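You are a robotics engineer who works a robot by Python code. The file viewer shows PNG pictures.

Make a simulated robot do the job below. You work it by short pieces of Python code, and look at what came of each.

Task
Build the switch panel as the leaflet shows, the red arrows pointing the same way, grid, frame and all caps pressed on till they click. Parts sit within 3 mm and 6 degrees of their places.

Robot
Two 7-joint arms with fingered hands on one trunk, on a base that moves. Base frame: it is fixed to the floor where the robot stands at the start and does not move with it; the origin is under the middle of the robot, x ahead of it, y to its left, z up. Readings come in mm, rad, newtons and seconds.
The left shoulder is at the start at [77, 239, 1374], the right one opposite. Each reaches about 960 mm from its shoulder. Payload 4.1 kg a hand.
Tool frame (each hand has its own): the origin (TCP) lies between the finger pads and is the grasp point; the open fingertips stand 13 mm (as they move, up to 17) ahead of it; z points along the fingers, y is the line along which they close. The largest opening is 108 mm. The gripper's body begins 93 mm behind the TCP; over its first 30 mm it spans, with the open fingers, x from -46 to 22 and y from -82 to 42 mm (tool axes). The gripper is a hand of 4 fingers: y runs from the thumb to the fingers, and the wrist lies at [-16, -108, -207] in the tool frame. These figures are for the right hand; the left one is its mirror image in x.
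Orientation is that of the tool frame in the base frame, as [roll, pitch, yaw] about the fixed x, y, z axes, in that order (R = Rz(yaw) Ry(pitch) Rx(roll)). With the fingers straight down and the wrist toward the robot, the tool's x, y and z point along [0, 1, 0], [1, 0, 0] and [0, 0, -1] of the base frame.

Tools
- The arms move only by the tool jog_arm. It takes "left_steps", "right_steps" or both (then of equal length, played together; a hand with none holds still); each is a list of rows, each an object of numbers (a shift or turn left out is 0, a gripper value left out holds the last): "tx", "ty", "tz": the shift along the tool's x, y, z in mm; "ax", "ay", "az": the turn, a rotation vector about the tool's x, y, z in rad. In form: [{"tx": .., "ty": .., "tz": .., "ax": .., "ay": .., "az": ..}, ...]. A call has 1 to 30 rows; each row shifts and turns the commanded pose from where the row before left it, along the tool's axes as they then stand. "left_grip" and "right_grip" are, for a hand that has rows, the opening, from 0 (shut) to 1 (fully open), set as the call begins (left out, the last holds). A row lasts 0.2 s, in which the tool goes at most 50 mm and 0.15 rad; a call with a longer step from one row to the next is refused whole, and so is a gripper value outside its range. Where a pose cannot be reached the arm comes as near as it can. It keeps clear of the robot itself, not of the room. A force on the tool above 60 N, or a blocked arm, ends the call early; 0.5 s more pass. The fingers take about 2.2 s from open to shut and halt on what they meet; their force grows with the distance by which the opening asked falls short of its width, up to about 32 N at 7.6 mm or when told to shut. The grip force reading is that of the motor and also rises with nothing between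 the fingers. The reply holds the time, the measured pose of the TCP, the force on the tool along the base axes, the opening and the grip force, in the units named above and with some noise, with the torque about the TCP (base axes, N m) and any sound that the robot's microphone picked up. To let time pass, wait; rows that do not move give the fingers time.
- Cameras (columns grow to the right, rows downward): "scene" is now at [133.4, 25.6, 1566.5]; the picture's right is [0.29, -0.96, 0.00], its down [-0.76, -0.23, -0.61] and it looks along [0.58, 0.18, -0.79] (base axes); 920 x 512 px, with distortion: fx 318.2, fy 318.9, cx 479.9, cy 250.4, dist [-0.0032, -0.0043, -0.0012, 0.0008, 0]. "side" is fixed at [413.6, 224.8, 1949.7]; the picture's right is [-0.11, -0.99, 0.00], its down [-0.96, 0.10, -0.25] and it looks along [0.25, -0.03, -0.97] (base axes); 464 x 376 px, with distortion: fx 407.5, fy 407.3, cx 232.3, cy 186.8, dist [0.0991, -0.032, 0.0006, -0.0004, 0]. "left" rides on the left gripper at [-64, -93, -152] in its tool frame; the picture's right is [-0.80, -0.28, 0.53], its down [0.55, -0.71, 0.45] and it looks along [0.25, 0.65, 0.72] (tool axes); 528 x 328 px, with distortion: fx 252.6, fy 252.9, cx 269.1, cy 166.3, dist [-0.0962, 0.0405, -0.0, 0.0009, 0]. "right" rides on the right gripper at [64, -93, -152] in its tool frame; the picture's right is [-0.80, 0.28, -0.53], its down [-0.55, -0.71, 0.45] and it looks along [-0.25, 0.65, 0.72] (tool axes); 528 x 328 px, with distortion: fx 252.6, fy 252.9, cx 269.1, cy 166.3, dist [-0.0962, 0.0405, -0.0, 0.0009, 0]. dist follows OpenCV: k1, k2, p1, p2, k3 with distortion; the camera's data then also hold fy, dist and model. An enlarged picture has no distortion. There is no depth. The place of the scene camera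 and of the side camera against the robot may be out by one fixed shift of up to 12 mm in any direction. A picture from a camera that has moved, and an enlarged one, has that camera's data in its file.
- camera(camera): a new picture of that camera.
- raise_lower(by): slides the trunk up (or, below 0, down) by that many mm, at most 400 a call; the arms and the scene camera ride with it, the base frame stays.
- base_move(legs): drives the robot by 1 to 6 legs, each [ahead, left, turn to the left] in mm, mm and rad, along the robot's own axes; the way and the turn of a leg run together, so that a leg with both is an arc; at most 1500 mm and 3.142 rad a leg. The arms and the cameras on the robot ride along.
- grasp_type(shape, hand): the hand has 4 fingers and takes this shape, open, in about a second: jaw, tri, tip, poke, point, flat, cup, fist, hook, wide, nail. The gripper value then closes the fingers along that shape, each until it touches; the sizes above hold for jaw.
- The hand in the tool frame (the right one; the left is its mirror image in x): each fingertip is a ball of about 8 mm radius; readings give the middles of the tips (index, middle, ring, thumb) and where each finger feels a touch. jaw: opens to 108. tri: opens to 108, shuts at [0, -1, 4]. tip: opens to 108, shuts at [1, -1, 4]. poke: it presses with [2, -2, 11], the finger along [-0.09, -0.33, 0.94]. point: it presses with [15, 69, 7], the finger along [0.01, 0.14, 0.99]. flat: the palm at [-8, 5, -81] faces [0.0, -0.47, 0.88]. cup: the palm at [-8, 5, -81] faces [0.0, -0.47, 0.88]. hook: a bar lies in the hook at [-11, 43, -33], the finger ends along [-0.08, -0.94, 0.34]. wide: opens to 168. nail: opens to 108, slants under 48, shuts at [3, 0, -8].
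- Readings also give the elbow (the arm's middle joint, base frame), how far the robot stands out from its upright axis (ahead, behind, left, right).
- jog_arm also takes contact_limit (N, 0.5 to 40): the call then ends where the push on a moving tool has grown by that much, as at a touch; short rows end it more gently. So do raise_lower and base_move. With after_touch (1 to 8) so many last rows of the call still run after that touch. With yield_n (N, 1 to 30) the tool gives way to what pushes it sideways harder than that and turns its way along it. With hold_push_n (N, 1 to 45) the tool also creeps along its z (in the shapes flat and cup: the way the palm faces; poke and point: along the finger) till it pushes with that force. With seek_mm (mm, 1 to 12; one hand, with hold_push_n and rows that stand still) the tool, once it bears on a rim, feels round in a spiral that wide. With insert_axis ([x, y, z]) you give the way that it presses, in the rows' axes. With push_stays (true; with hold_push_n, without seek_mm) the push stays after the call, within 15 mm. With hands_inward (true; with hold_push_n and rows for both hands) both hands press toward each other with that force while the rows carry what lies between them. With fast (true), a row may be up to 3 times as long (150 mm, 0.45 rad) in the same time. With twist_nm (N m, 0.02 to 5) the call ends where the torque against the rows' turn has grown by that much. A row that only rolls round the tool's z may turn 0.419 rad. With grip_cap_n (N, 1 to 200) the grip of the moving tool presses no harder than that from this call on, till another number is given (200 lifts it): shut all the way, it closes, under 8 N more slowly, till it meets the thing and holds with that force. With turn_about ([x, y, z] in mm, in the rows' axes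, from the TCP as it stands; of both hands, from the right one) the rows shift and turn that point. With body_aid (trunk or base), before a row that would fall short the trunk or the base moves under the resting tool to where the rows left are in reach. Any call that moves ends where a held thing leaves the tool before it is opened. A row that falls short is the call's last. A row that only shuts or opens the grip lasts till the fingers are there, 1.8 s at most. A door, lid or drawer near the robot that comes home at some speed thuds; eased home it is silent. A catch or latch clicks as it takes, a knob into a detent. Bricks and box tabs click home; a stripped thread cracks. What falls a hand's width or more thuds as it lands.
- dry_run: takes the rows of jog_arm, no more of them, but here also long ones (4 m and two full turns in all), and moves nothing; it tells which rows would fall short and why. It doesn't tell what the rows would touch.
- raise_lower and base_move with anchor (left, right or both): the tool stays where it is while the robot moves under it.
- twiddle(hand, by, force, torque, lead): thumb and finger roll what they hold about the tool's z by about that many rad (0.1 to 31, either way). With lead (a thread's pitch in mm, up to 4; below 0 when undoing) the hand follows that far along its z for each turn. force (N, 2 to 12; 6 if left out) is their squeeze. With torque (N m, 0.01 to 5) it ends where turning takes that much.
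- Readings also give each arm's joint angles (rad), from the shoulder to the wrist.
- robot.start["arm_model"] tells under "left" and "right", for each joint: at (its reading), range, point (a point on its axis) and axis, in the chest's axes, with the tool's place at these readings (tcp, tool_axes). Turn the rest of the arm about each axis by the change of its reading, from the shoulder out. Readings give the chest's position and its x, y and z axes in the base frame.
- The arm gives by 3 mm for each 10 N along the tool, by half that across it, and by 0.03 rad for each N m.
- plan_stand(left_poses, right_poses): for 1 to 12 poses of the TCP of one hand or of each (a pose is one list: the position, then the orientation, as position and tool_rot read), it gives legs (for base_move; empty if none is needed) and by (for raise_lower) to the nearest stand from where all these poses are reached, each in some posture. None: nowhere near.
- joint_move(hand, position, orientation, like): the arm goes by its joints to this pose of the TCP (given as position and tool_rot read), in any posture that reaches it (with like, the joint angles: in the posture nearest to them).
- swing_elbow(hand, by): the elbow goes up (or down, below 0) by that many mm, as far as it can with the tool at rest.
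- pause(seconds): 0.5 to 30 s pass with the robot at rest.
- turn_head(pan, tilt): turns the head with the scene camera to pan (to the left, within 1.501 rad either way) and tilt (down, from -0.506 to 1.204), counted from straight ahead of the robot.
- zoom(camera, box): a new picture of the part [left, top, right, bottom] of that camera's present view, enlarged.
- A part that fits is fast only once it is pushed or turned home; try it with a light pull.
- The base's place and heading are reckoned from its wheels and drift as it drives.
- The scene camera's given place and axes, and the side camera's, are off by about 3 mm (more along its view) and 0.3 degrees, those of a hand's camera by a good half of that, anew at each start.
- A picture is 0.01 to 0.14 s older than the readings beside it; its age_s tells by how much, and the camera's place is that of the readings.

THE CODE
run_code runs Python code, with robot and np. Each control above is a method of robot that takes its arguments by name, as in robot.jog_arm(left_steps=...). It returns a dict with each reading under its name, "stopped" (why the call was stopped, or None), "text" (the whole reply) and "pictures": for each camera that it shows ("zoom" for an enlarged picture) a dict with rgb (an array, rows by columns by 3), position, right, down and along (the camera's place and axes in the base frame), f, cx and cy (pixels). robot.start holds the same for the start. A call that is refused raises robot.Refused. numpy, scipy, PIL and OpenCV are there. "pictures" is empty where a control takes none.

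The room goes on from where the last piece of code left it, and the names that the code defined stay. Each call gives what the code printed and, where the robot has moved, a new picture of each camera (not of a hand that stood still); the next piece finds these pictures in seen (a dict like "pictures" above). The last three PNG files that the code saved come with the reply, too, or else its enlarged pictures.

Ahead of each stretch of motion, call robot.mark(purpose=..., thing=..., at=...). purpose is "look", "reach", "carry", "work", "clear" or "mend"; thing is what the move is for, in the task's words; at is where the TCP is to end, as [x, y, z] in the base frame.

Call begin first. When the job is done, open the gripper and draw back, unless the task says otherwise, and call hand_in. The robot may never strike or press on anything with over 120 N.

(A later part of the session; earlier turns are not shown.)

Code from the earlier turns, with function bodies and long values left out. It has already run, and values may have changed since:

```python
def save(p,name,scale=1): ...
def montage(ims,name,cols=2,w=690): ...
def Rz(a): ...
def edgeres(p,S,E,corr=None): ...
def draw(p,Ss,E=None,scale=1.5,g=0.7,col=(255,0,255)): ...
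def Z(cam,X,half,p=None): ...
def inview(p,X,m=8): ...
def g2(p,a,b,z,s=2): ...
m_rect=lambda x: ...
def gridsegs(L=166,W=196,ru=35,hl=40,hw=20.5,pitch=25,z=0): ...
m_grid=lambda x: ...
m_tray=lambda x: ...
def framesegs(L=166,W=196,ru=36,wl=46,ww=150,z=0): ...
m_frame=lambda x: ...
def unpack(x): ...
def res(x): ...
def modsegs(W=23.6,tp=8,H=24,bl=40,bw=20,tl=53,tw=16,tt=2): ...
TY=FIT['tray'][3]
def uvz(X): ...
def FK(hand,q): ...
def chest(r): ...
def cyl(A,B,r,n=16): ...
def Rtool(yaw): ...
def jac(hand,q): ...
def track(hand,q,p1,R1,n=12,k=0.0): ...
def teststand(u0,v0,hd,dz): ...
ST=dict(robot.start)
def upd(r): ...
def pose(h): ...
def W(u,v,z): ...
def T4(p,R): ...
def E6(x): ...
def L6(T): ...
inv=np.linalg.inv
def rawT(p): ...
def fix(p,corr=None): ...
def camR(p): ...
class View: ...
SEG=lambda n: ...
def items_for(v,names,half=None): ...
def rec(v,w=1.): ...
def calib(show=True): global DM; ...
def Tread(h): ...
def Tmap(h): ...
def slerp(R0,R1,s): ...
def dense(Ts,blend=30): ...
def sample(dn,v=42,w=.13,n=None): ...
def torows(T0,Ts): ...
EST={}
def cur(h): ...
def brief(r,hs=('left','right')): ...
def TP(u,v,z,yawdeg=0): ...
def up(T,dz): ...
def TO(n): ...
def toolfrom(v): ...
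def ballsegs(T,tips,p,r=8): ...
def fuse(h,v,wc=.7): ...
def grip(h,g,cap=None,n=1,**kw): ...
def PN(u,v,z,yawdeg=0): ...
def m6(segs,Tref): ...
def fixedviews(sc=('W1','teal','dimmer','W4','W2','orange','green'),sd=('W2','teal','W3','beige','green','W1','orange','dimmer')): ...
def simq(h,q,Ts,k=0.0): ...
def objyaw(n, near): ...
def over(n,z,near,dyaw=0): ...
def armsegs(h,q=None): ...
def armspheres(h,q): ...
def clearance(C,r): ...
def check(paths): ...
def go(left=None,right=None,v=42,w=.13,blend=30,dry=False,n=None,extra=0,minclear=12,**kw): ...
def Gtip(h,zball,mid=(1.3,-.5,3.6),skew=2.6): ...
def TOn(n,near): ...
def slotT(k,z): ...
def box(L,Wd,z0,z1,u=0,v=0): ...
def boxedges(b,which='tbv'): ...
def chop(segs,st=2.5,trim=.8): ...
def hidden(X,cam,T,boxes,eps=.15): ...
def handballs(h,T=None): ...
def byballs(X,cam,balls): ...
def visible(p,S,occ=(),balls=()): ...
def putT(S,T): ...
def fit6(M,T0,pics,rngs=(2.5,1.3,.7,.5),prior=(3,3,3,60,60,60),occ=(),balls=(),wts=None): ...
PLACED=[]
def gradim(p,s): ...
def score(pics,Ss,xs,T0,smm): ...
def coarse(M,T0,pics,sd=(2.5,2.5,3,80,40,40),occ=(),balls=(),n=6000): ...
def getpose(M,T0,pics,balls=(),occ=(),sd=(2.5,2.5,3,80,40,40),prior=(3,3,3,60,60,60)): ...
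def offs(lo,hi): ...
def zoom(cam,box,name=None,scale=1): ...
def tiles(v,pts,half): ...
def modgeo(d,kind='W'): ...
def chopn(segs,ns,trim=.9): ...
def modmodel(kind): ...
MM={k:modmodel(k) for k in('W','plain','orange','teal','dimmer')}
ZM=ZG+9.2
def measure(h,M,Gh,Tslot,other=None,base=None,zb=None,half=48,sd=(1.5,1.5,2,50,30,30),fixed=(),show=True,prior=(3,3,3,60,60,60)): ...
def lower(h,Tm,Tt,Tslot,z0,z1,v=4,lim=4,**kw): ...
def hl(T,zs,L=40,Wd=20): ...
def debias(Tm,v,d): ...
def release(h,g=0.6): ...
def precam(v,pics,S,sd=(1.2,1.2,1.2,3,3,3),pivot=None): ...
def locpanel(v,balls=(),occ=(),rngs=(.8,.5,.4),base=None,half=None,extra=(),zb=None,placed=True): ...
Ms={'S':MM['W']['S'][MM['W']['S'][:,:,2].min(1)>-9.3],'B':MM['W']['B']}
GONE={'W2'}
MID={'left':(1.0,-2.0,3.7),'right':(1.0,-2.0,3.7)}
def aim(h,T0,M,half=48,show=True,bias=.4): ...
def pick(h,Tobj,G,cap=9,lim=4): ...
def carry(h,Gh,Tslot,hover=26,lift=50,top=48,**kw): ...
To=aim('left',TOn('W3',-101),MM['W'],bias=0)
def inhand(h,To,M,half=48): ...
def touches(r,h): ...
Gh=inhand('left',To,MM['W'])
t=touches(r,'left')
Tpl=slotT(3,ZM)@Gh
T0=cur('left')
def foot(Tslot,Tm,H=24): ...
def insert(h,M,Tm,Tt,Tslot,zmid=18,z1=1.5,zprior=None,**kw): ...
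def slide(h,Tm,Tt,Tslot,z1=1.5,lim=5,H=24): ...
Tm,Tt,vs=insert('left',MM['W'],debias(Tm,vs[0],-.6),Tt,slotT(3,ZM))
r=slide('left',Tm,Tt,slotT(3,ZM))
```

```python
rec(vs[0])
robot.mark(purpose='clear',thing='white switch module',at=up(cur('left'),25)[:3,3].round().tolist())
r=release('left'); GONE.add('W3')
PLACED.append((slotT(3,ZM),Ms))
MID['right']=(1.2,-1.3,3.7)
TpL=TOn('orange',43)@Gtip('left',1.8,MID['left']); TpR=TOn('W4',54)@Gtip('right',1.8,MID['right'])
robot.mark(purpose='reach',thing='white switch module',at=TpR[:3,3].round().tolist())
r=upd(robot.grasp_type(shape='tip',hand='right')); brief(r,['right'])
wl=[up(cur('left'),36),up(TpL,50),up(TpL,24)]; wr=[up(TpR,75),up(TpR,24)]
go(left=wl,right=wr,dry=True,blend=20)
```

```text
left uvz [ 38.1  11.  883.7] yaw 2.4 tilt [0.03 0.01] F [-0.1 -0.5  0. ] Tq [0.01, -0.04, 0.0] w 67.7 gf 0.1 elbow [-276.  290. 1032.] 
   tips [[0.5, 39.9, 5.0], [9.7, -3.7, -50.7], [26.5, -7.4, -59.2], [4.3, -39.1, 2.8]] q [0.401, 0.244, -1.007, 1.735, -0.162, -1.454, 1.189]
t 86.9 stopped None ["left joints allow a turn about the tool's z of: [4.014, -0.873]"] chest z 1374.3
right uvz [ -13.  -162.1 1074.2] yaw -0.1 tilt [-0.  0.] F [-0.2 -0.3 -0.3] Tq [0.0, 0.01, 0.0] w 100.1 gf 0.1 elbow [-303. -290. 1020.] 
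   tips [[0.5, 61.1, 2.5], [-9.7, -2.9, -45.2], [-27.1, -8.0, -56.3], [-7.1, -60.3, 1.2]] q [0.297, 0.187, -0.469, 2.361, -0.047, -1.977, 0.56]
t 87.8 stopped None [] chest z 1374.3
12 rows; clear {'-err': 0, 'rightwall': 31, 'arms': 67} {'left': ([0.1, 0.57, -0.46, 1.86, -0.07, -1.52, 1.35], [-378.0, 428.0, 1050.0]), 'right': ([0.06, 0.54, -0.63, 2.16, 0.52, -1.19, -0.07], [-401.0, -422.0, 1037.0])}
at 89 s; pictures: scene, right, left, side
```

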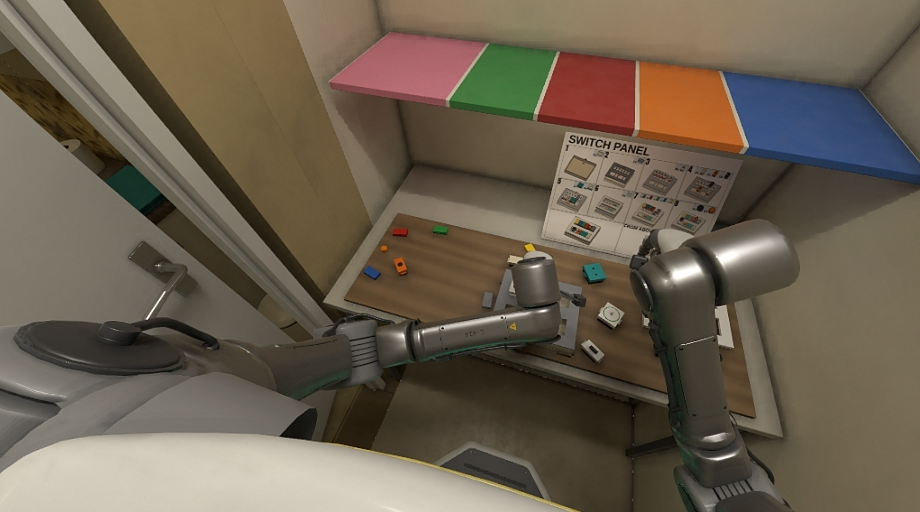

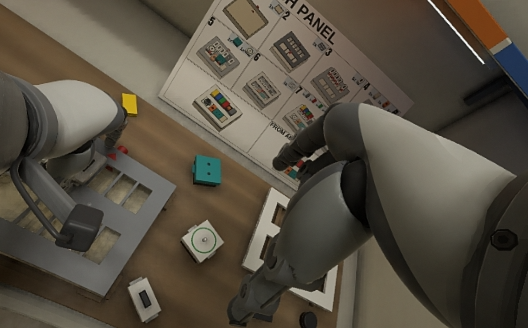

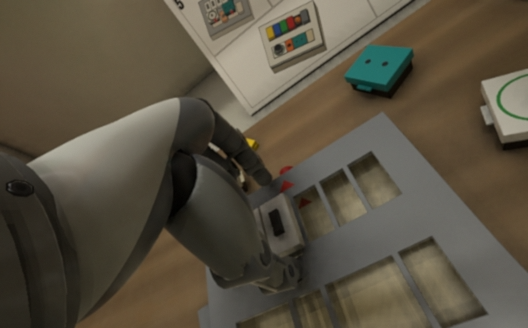

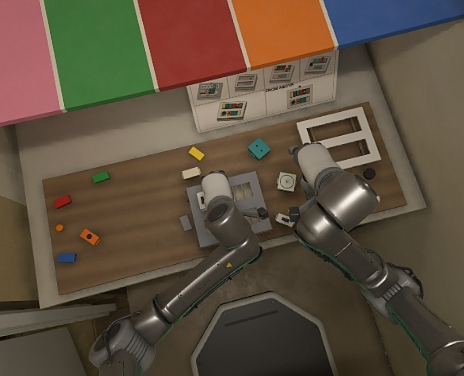

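```python
r=go(left=wl,right=wr,blend=20,right_grip=0.53,extra=1)
To=aim('right',TOn('W4',54),MM['W'],bias=0)
VR=View('right'); locpanel(VR,handballs('right'),extra=['W4','dimmer']); print(L6(inv(Tmap('right'))@toolfrom(VR)))
VS=View('scene'); locpanel(VS,extra=['teal','beige'])
Tt=toolfrom(VR); tips=ST['right_fingertips']; c=VR.box([150,130,340,310]); e=VS.z(Tt[:3,3],70)
montage([draw(c,[SEG('W4'),ballsegs(Tt,tips,c)],g=.5),draw(e,ballsegs(Tt,tips,e),g=.5)],'a.png',2,900)
```

```text
12 rows; clear {'-err': 0, 'rightwall': 31, 'arms': 67} {'left': ([0.1, 0.57, -0.46, 1.86, -0.07, -1.52, 1.35], [-378.0, 428.0, 1050.0]), 'right': ([0.06, 0.54, -0.63, 2.16, 0.52, -1.19, -0.07], [-401.0, -422.0, 1037.0])} 
left reading - plan (tool axes) [-0.3  0.   1.1 -0.4  0.7  3. ]
right reading - plan (tool axes) [ 2.4 -0.5 -1.   0.5  1.6  4.8]
left uvz [ 22.2 373.1 884.8] yaw 45.1 tilt [-0.  0.] F [ 0.3 -1.5 -0.5] Tq [0.03, -0.01, -0.02] w 67.8 gf 0.0 elbow [-378.  442. 1057.] 
   tips [[0.5, 39.9, 5.0], [9.7, -3.7, -50.7], [26.5, -7.4, -59.2], [4.3, -39.1, 2.8]] q [0.105, 0.599, -0.49, 1.88, -0.058, -1.527, 1.382]
right uvz [ -70.1 -137.3  886.5] yaw 51.3 tilt [-0.  0.] F [ 0.8 -0.2  0. ] Tq [0.04, 0.0, -0.04] w 55.3 gf 0.1 elbow [-413. -409. 1030.] 
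   tips [[0.7, 36.0, 4.4], [-9.9, -3.4, -51.3], [-27.6, -8.4, -59.5], [-4.2, -37.2, 1.9]] q [0.03, 0.503, -0.6, 2.171, 0.508, -1.222, -0.098]
t 94.7 stopped None ["left joints allow a turn about the tool's z of: [1.571, -2.793]", "right joints allow a turn about the tool's z of: [1.222, -4.712]"] chest z 1372.8
part seen - map [ 0.1  0.2 -1.1 -0.1 -0.4 -2.1] [('right', 157, 0.04)] cam-reading [-1.   0.1  0.9 -0.8 -0.4  0.5]
right located [ 1.4 -0.8  0.4 -2.2 -2.5  0.8] (1447, 0.16, 0.62)
[-1.58  0.87  0.49  2.13  1.3   1.14]
scene located [ 1.6 -3.8 -2.1 -4.6 -2.7  0. ] (2143, 0.12, 0.83)
at 95 s; pictures: scene, right, left, side, b.png, a.png
```

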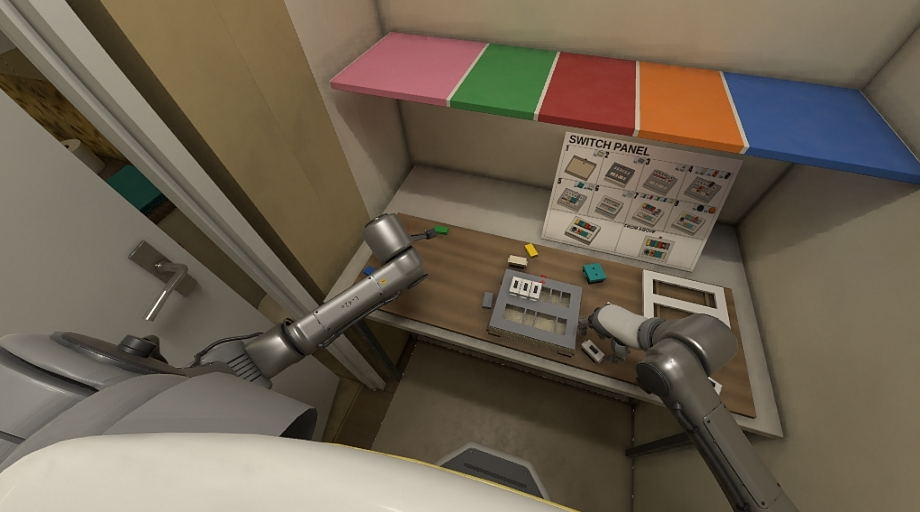

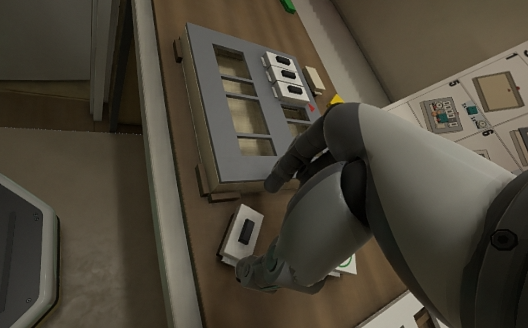

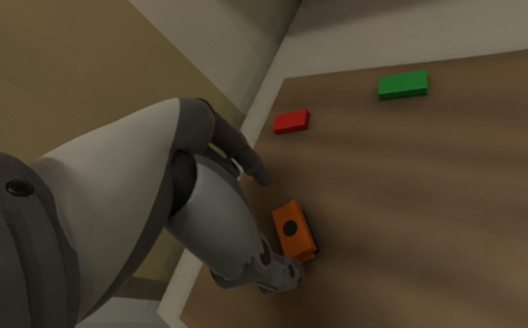

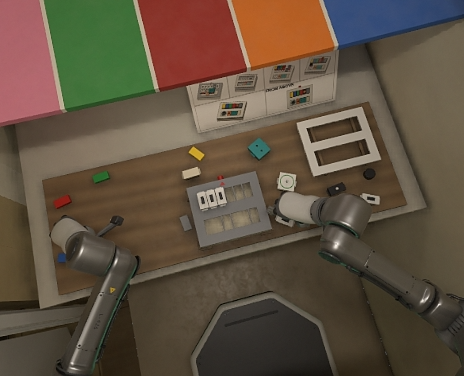

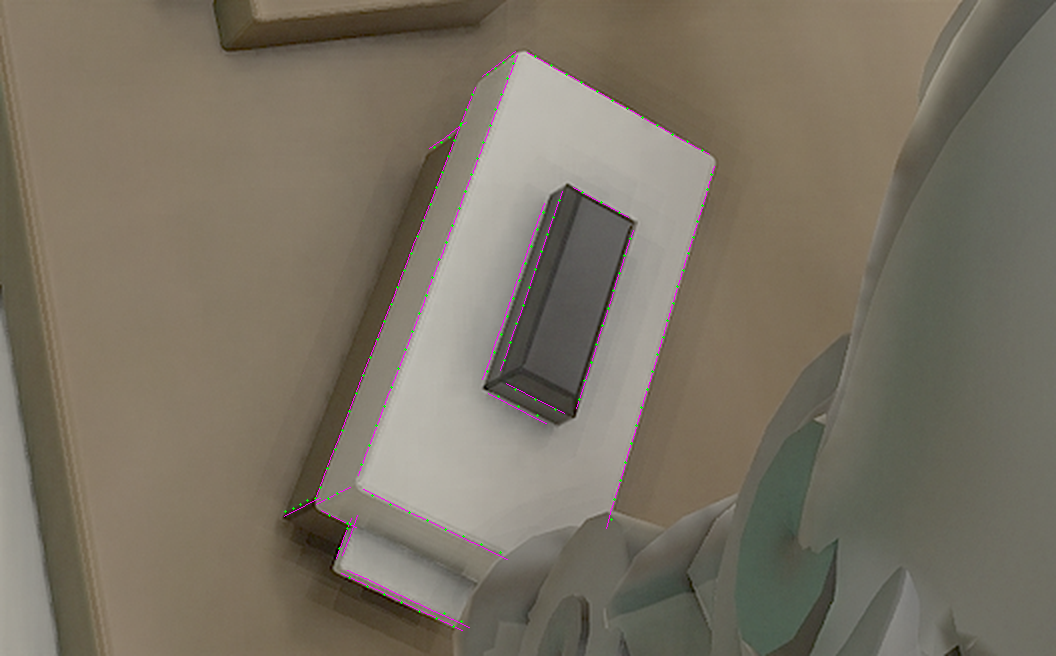

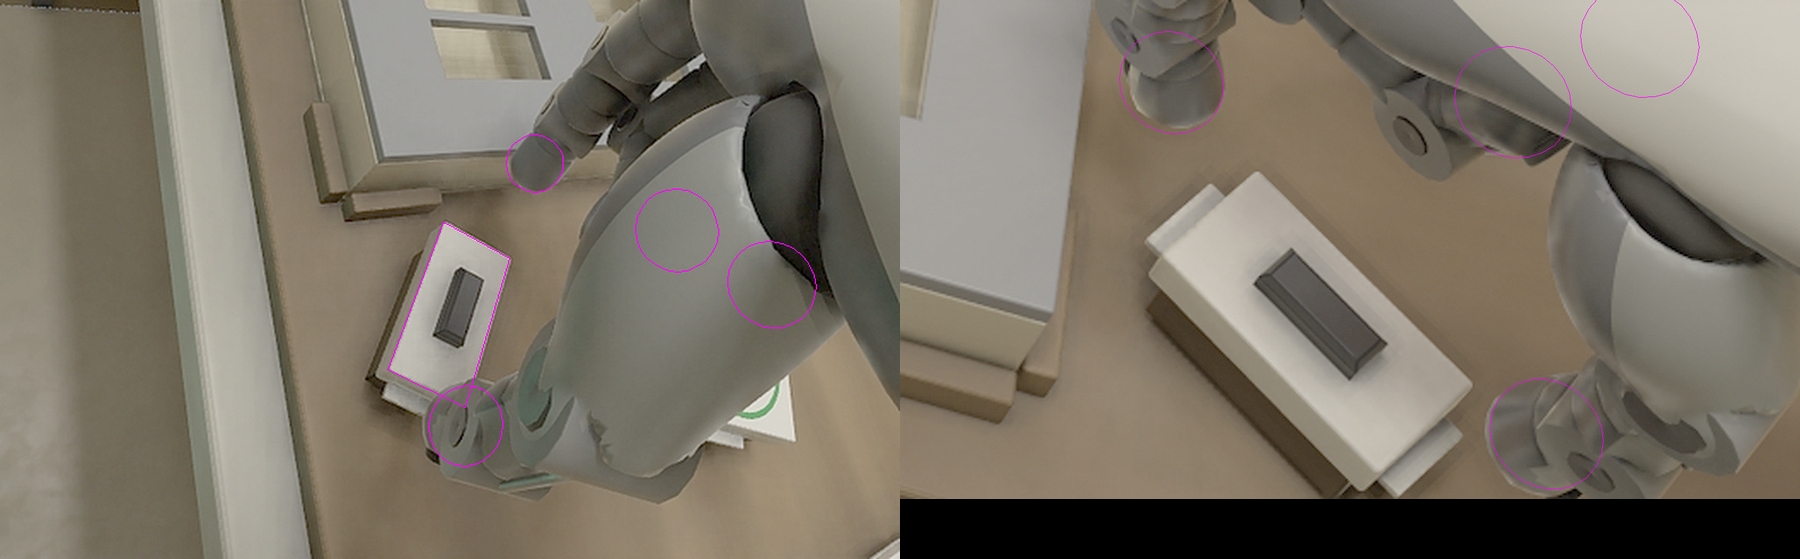

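```python
rec(VR,.7)
r=pick('right',To,Gtip('right',1.8,MID['right']))
Gh=inhand('right',To,MM['W']); print(touches(r,'right'))
```

```text
right reading - plan (tool axes) [-1.7  0.4 -0.4  1.5  2.6 -3.3]
right uvz [ -66.5 -139.1  860.8] yaw 51.7 tilt [-0.  0.] F [-0.4 -0.6  1.2] Tq [0.1, -0.02, -0.04] w 55.3 gf 0.0 elbow [-416. -408. 1029.] 
   tips [[0.7, 36.0, 4.4], [-9.9, -3.4, -51.3], [-27.6, -8.4, -59.5], [-4.2, -37.2, 1.9]] q [0.021, 0.497, -0.614, 2.101, 0.511, -1.154, -0.14]
t 96.3 stopped None ['right_touch: [[6.2, 47.4, -7.2], -, -, -]', "right joints allow a turn about the tool's z of: [1.222, -4.712]"] chest z 1372.8
right uvz [ -66.6 -138.9  860.9] yaw 51.7 tilt [-0.  0.] F [0.2 1.2 1.4] Tq [0.02, 0.01, 0.02] w 40.9 gf 9.4 elbow [-416. -408. 1029.] 
   tips [[-0.6, 26.5, 3.9], [-10.0, -3.8, -57.2], [-26.7, -7.6, -65.7], [-2.4, -29.1, 2.3]] q [0.021, 0.497, -0.614, 2.101, 0.511, -1.154, -0.138]
t 97.8 stopped None ['left_mean force: [0.25, 0.07, -0.1]', 'right_mean force: [0.06, -0.07, 0.34]', 'right_touch: [[0.1, 22.3, 5.5], -, -, [-1.8, -22.8, 2.7]]', "right joints allow a turn about the tool's z of: [1.222, -4.712]"] chest z 1372.8
moved by the grip [ 2.4  0.3  1.2 -9.9 17.5  0.3] part in tool [0.62 0.23 4.28] [('right', 132, 0.05)]
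[[0.1, 22.3, 5.5], None, None, [-1.8, -22.8, 2.7]]
at 98 s; pictures: scene, right, side, b.png
```

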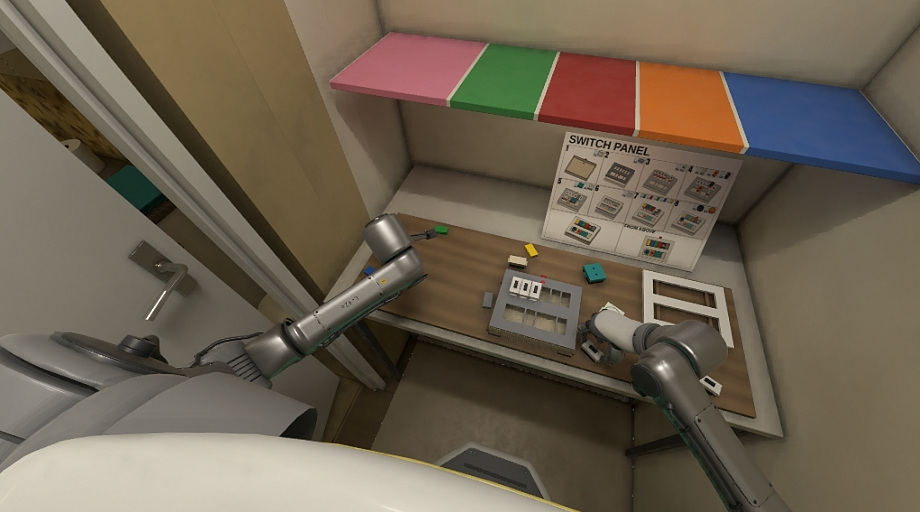

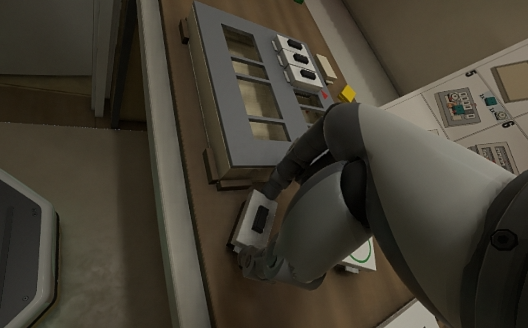

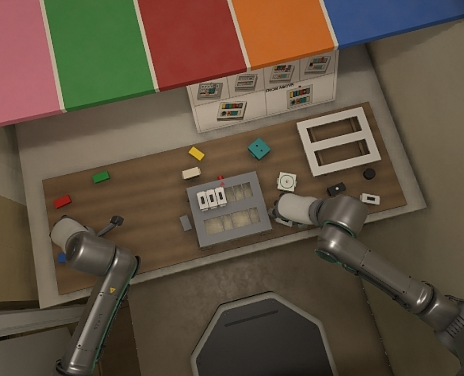

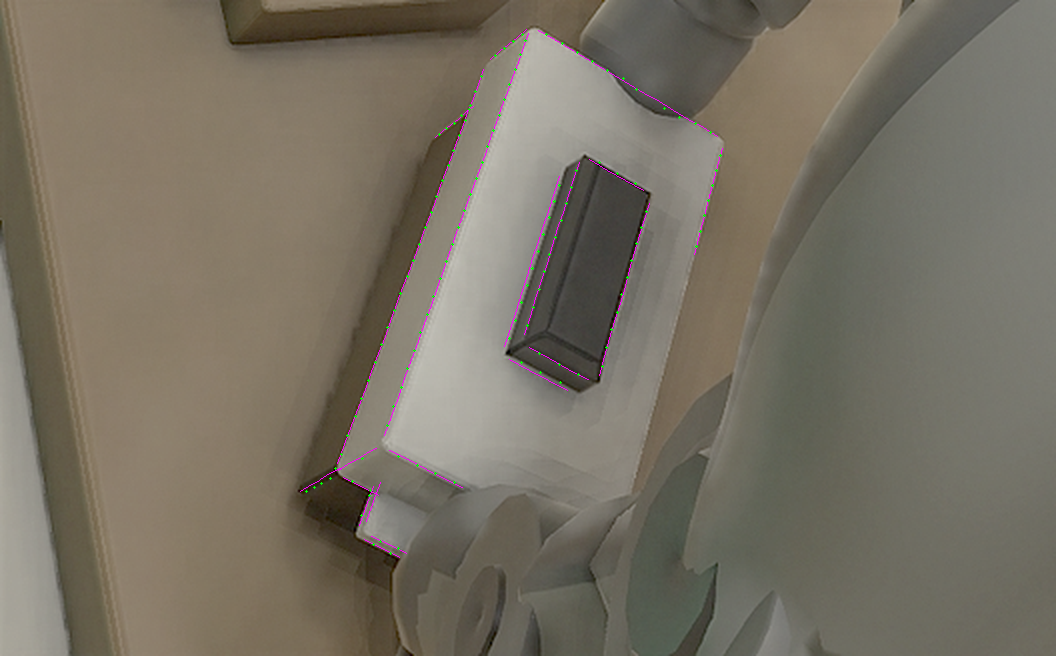

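```python
robot.mark(purpose='carry',thing='white switch module',at=W(37,-12.5,881).round().tolist())
def carry(h,Gh,Tslot,hover=24,lift=50,top=44,**kw):
    Tpl=Tslot@Gh; T0=cur(h)
    return go(**{h:[up(T0,lift),up(Tpl,top),up(Tpl,hover)]},blend=[20,14],extra=1,**kw)
r=carry('right',Gh,slotT(4,ZM),lift=55)
Tm,Tt,vs=measure('right',MM['W'],Gh,slotT(4,ZM))
```

```text
11 rows; clear {'-err': 0, 'rightwall': 37} {'right': ([0.23, -0.03, -0.7, 1.71, -0.34, -1.42, 0.8], [-340.0, -208.0, 1005.0])} 
right reading - plan (tool axes) [ 0.8  0.3 -0.4  1.4 -1.7 -3.6]
right uvz [ 35.9 -12.3 903.2] yaw -2.1 tilt [0.01 0.01] F [ 0.4  0.2 -0.5] Tq [0.03, 0.03, 0.01] w 39.7 gf 9.4 elbow [-305. -259. 1015.] 
   tips [[-0.6, 26.5, 3.9], [-8.9, -2.3, -63.9], [-27.1, -3.6, -71.5], [-2.4, -29.1, 2.3]] q [0.316, 0.129, -0.853, 1.761, -0.227, -1.477, 0.993]
t 100.7 stopped None ['right_touch: [[0.7, 21.8, 5.0], -, -, [-1.6, -23.4, 2.7]]', "right joints allow a turn about the tool's z of: [0.524, -4.538]"] chest z 1373.5
right located [-0.1  0.1  0.1 -3.9  3.9 -1.5] (1225, 0.13, 0.7)
part vs place [ 0.95  0.67 23.31 -6.51 20.7  -5.67] [('right', 131, 0.05)]
tool cam [ 35.88 -11.98 903.24] cam-reading [ 0.31 -0.05 -0.02  1.26 -5.45  1.35] part in tool [0.27 0.95 5.45]
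at 101 s; pictures: scene, right, side, a.png
```

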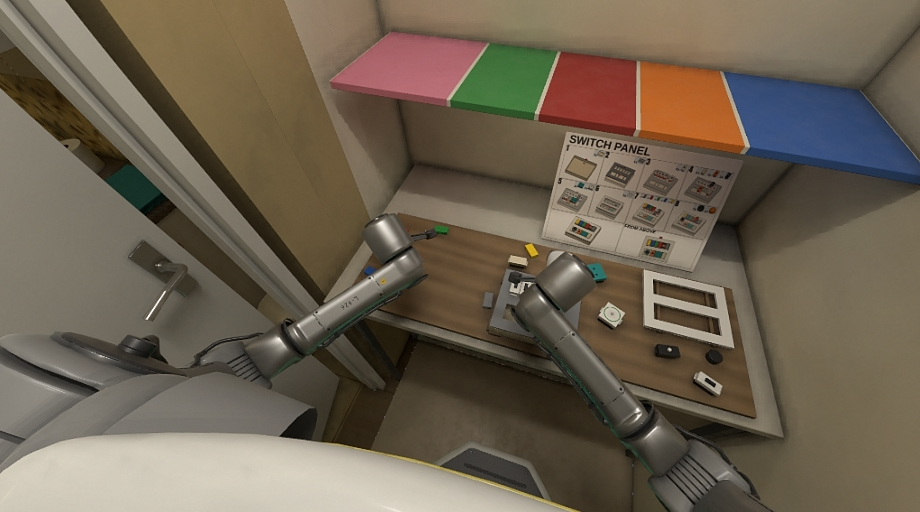

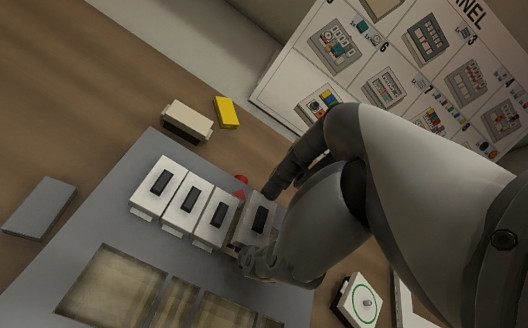

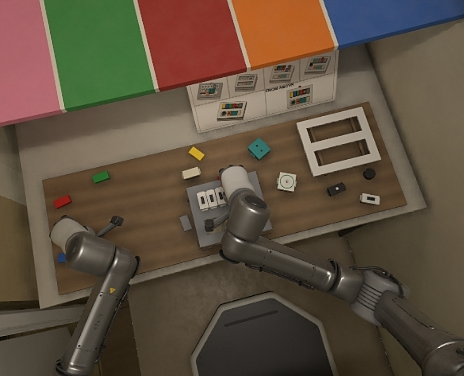

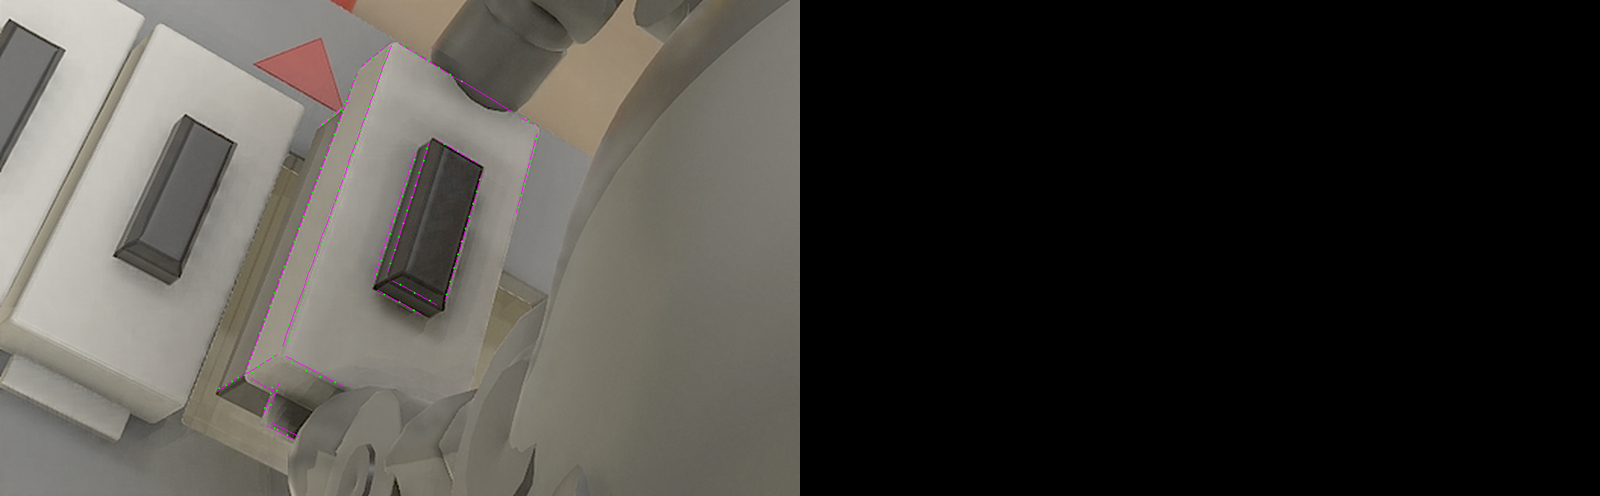

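```python
def refit_placed(v,idx=None,balls=(),occ=()):
    for i,(T,M) in enumerate(PLACED):
        if idx is not None and i not in idx: continue
        if not inview(fix(v.full),T[:3,3]): continue
        oc=[(T2,M2['B']) for j,(T2,M2) in enumerate(PLACED) if j!=i]+list(occ)
        Tn,st,_=fit6(M,T,[v.z(T[:3,3],50)],rngs=(.9,.5,.4),prior=(1,1,.05,.5,.5,20),occ=oc,balls=balls)
        if st[0][1]>40: PLACED[i]=(Tn,M)
        print(i,uvz(Tn[:3,3]),round(np.degrees(np.arctan2(Tn[1,0],Tn[0,0])-TY),1),st)
v=View('right'); bl=handballs('right',toolfrom(v)); oc=[(Tm,MM['W']['B'])]; locpanel(v,bl,oc,placed=False); refit_placed(v,balls=bl,occ=oc)
Tm,Tt,vs=measure('right',MM['W'],inv(Tm)@Tt,slotT(4,ZM))
print(foot(slotT(4,ZM),Tm))
r=slide('right',Tm,Tt,slotT(4,ZM))
```

```text
right located [ 0.6  0.4  0.5 -2.8  0.7  0.2] (179, 0.08, 0.75)
0 [ 36.27  62.5  874.51] -0.6 [('right', 174, 0.05)]
1 [ 35.86  37.88 874.5 ] -0.1 [('right', 172, 0.1)]
2 [ 36.2   12.64 874.49] -0.2 [('right', 170, 0.13)]
right located [ 0.7 -0.   0.5 -4.6  0.1 -0.7] (1282, 0.11, 0.79)
part vs place [ 1.3   0.42 22.95 -0.05 21.98 -3.94] [('right', 132, 0.06)]
tool cam [ 36.12 -12.16 903.08] cam-reading [ 0.14  0.19  0.14  3.69 -2.43  0.56] part in tool [0.19 1.07 5.64]
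[ 0.77  0.42 -1.05]
right reading - plan (tool axes) [-0.9 -1.6  0.5 -3.7  2.5 -2.6]
right uvz [ 33.4 -13.4 881.1] yaw -2.0 tilt [0.01 0.01] F [ 1.7 -0.2  0.2] Tq [-0.03, -0.06, 0.02] w 39.7 gf 8.8 elbow [-287. -289. 1026.] 
   tips [[-0.6, 26.5, 3.9], [-8.9, -2.3, -63.9], [-27.1, -3.6, -71.5], [-2.4, -29.1, 2.3]] q [0.367, 0.211, -0.962, 1.733, -0.173, -1.44, 1.131]
t 102.6 stopped None ['right_touch: [[0.1, 22.2, 5.1], -, -, [-1.6, -22.7, 2.8]]', "right joints allow a turn about the tool's z of: [0.698, -4.538]"] chest z 1373.1
went down 22.1 of 21.4
at 103 s; pictures: scene, right, side, a.png
```

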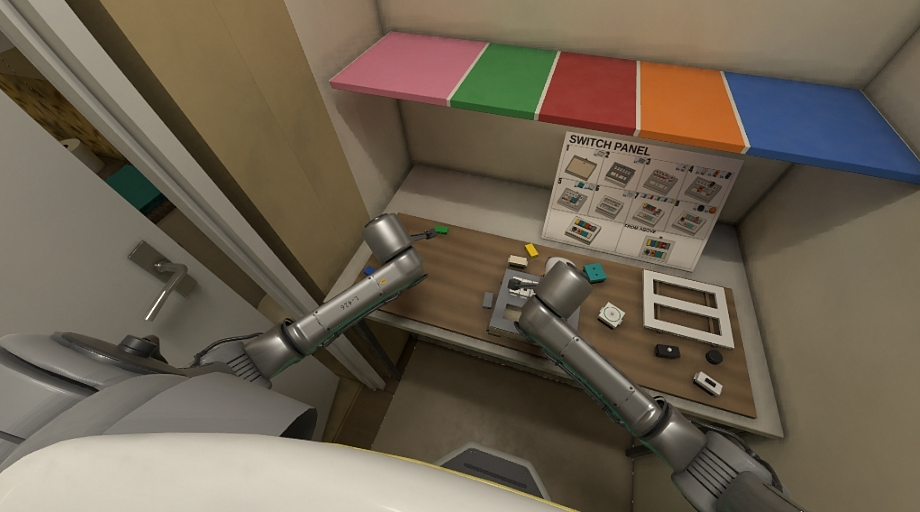

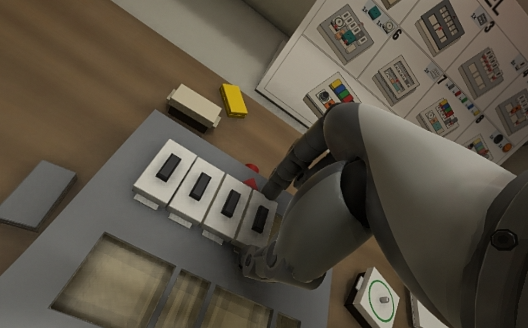

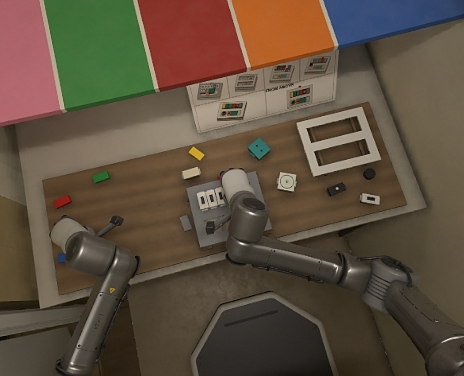

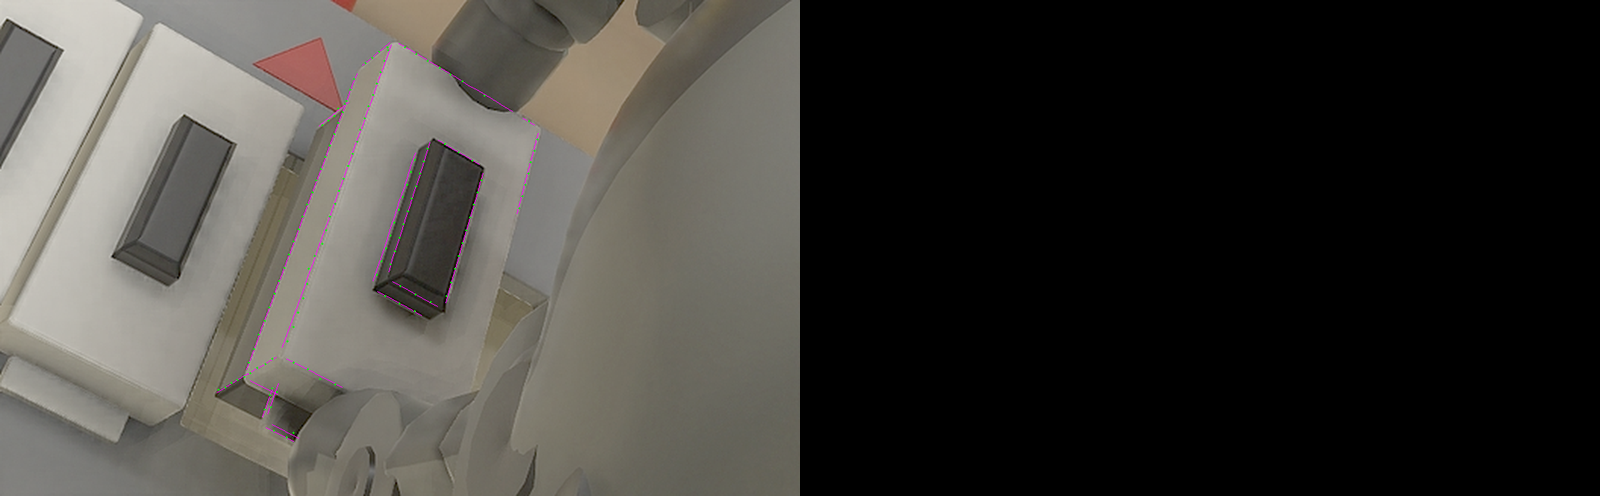

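```python
rec(vs[0])
robot.mark(purpose='clear',thing='white switch module',at=up(cur('right'),25)[:3,3].round().tolist())
r=release('right',.56); GONE.add('W4'); PLACED.append((slotT(4,ZM),Ms))
MID['right']=(0.8,0,3.7)
for near in (-116,64):
    Tp=TOn('W5',near)@Gtip('right',1.8,MID['right'])
    go(right=[up(cur('right'),36),up(Tp,50),up(Tp,22)],blend=[20,14],dry=True)
```

```text
right uvz [ 33.5 -12.2 884.8] yaw -2.0 tilt [0.01 0.01] F [ 0.3 -1.1 -0.4] Tq [0.02, 0.0, 0.0] w 63.4 gf 0.0 elbow [-288. -286. 1025.] 
   tips [[-0.4, 38.0, 5.7], [-9.6, -4.3, -50.9], [-27.4, -8.6, -60.4], [-3.9, -38.7, 3.0]] q [0.367, 0.211, -0.96, 1.74, -0.173, -1.449, 1.127]
t 104.5 stopped None ["right joints allow a turn about the tool's z of: [0.698, -4.538]"] chest z 1373.1
19 rows; clear {'-err': -4} {'right': ([0.22, -0.18, 0.23, 1.63, -0.88, -1.93, 1.69], [-339.0, -175.0, 1010.0])} 
13 rows; clear {'-err': 0, 'rightwall': -85} {'right': ([0.41, 1.4, -1.11, 2.0, 1.48, -0.41, -0.59], [-348.0, -608.0, 1301.0])}
at 105 s; pictures: scene, right, side
```

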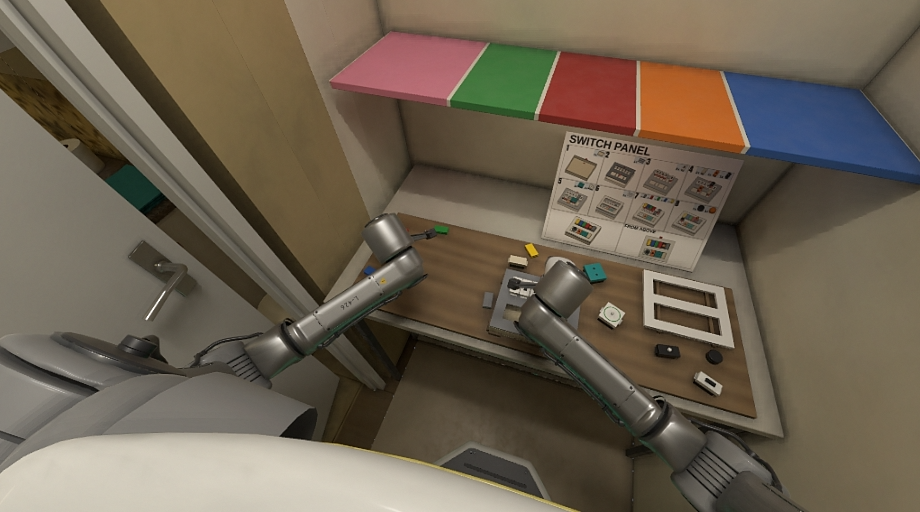

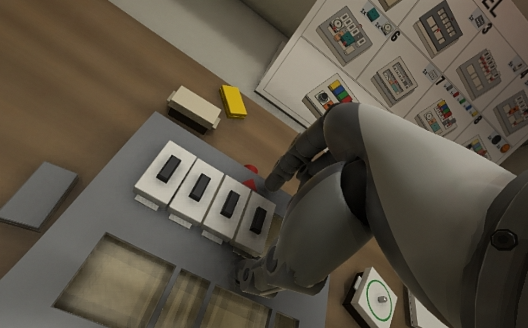

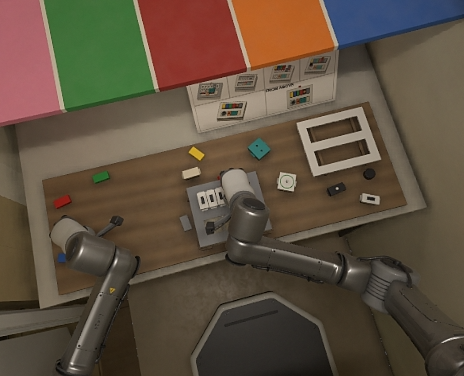

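```python
Tp=TOn('W5',-116)@Gtip('right',1.8,MID['right'])
robot.mark(purpose='reach',thing='white switch module',at=Tp[:3,3].round().tolist())
r=go(right=[up(cur('right'),36),up(Tp,50),up(Tp,22)],blend=[20,14],extra=1)
To=aim('right',TOn('W5',-116),MM['W'],bias=0)
assert np.linalg.norm(L6(inv(TOn('W5',-116))@To)[:3])<3.5
r=pick('right',To,Gtip('right',1.8,MID['right']))
Gh=inhand('right',To,MM['W']); print(touches(r,'right'))
```

```text
19 rows; clear {'-err': -4} {'right': ([0.22, -0.18, 0.23, 1.63, -0.88, -1.93, 1.69], [-339.0, -175.0, 1010.0])} 
right reading - plan (tool axes) [-0.6  0.7  1.6 -0.4  2.6  1.6]
right uvz [ -69.5 -379.6  882. ] yaw -118.4 tilt [ 0. -0.] F [-0.4 -0.5  0.8] Tq [0.03, -0.03, -0.02] w 63.1 gf 0.1 elbow [-350. -200. 1004.] 
   tips [[-0.4, 38.0, 5.7], [-9.6, -4.3, -50.9], [-27.4, -8.6, -60.4], [-3.9, -38.7, 3.0]] q [0.185, -0.112, 0.134, 1.653, -0.789, -2.002, 1.752]
t 108.7 stopped None ["right joints allow a turn about the tool's z of: [0.0, -6.283]"] chest z 1372.5
part seen - map [  0.6  -0.2   0.3 -14.9   0.4  -2.3] [('right', 160, 0.05)] cam-reading [ 1.1 -0.7 -0.8 -1.2  0.   1.6]
right reading - plan (tool axes) [-1.3  1.3  2.2 -0.4  2.6 -0.7]
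right uvz [ -70.9 -380.3  859.6] yaw -118.4 tilt [ 0. -0.] F [-0.8 -1.3  0.5] Tq [0.04, -0.02, 0.0] w 63.1 gf 0.1 elbow [-358. -220.  997.] 
   tips [[-0.4, 38.0, 5.7], [-9.6, -4.3, -50.9], [-27.4, -8.6, -60.4], [-3.9, -38.7, 3.0]] q [0.152, -0.051, 0.054, 1.62, -0.686, -2.007, 1.852]
t 110.1 stopped None ["right joints allow a turn about the tool's z of: [0.175, -6.283]"] chest z 1372.3
right uvz [ -71.5 -379.5  860.4] yaw -118.4 tilt [0. 0.] F [-0.8 -0.6  0. ] Tq [-0.01, 0.03, 0.0] w 39.1 gf 9.0 elbow [-358. -220.  997.] 
   tips [[0.2, 25.0, 3.8], [-8.7, -4.4, -57.2], [-26.6, -8.0, -64.9], [-3.3, -32.6, 2.8]] q [0.152, -0.051, 0.054, 1.623, -0.686, -2.009, 1.85]
t 112.0 stopped None ['left_mean force: [-0.18, 0.11, 0.12]', 'right_mean force: [-0.01, -0.01, 0.19]', 'right_touch: [[-0.1, 19.5, 5.3], -, -, [-2.6, -26.3, 2.9]]', "right joints allow a turn about the tool's z of: [0.175, -6.283]"] chest z 1372.3
moved by the grip [ -2.3   0.3  -1.  -19.9  30.3  -1.8] part in tool [-0.28 -3.34  4.19] [('right', 133, 0.06)]
[[-0.1, 19.5, 5.3], None, None, [-2.6, -26.3, 2.9]]
at 112 s; pictures: scene, right, side, b.png
```

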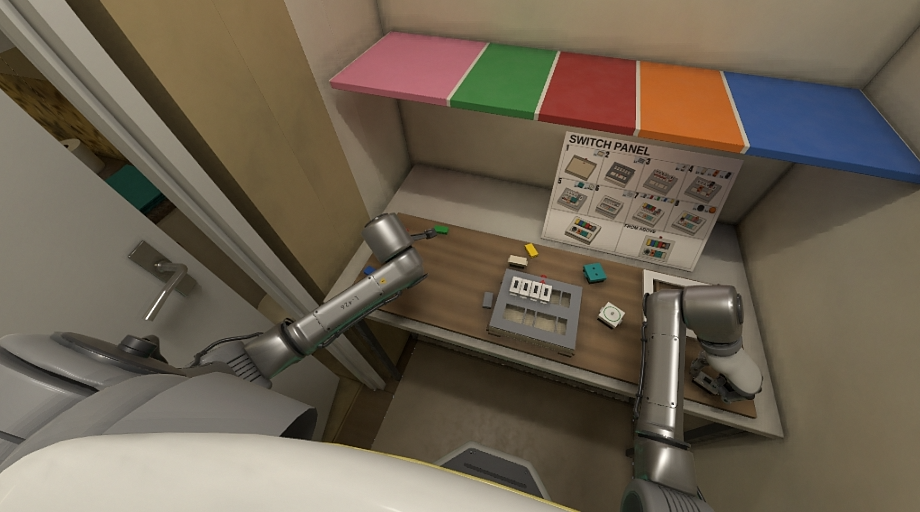

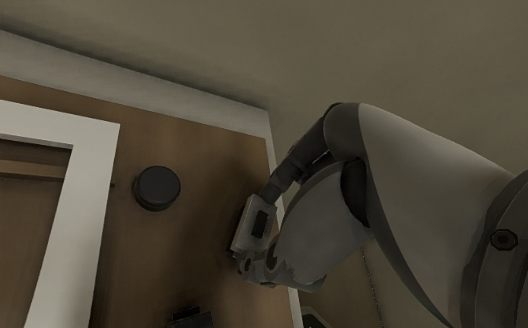

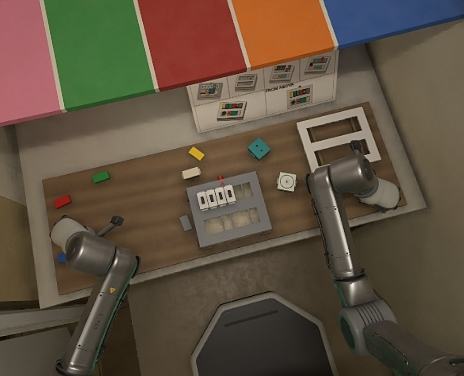

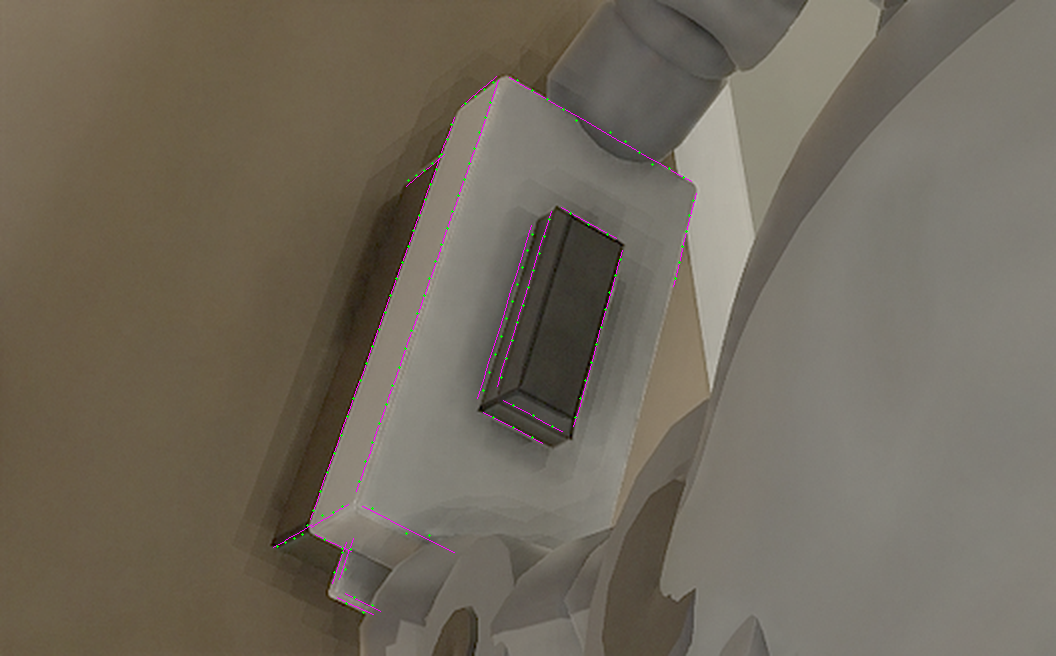

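```python
robot.mark(purpose='carry',thing='white switch module',at=W(38,-62.5,881).round().tolist())
T0=cur('right'); Tpl=slotT(6,ZM)@Gh
A=up(T0,50); A[:3,:3]=Rz(.12)@A[:3,:3]
r=go(right=[A,up(Tpl,44),up(Tpl,22)],blend=[20,14],extra=1)
Tm,Tt,vs=measure('right',MM['W'],Gh,slotT(6,ZM)); print(foot(slotT(6,ZM),Tm))
```

```text
18 rows; clear {'-err': -3} {'right': ([0.18, 0.04, -0.63, 1.79, -0.3, -1.39, 0.73], [-354.0, -236.0, 999.0])} 
right reading - plan (tool axes) [ 2.3 -1.3 -1.9  3.5 -0.  -2. ]
right uvz [ 37.9 -60.  902.7] yaw -2.4 tilt [0.03 0.02] F [ 0.1  0.3 -0.1] Tq [-0.04, 0.0, 0.06] w 39.1 gf 8.7 elbow [-315. -300. 1016.] 
   tips [[0.2, 25.0, 3.8], [-8.7, -3.3, -64.8], [-27.4, -5.9, -70.8], [-3.3, -32.6, 2.8]] q [0.281, 0.225, -0.81, 1.836, -0.176, -1.438, 0.972]
t 116.3 stopped None ['right_touch: [[0.4, 19.5, 5.3], -, -, [-2.5, -25.7, 2.5]]', "right joints allow a turn about the tool's z of: [0.873, -4.712]"] chest z 1374.4
right located [ 1.4 -0.3 -0.4  1.3 -4.2  0.3] (1557, 0.1, 0.81)
part vs place [ 1.04  1.91 22.1  23.55  0.1   8.86] [('right', 135, 0.09)]
tool cam [ 39.79 -60.23 901.65] cam-reading [-0.19  1.84  1.05  2.69  5.73 -1.69] part in tool [-0.5  -2.89  4.97]
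[ 1.03  2.48 -1.89]
at 116 s; pictures: scene, right, side, a.png
```

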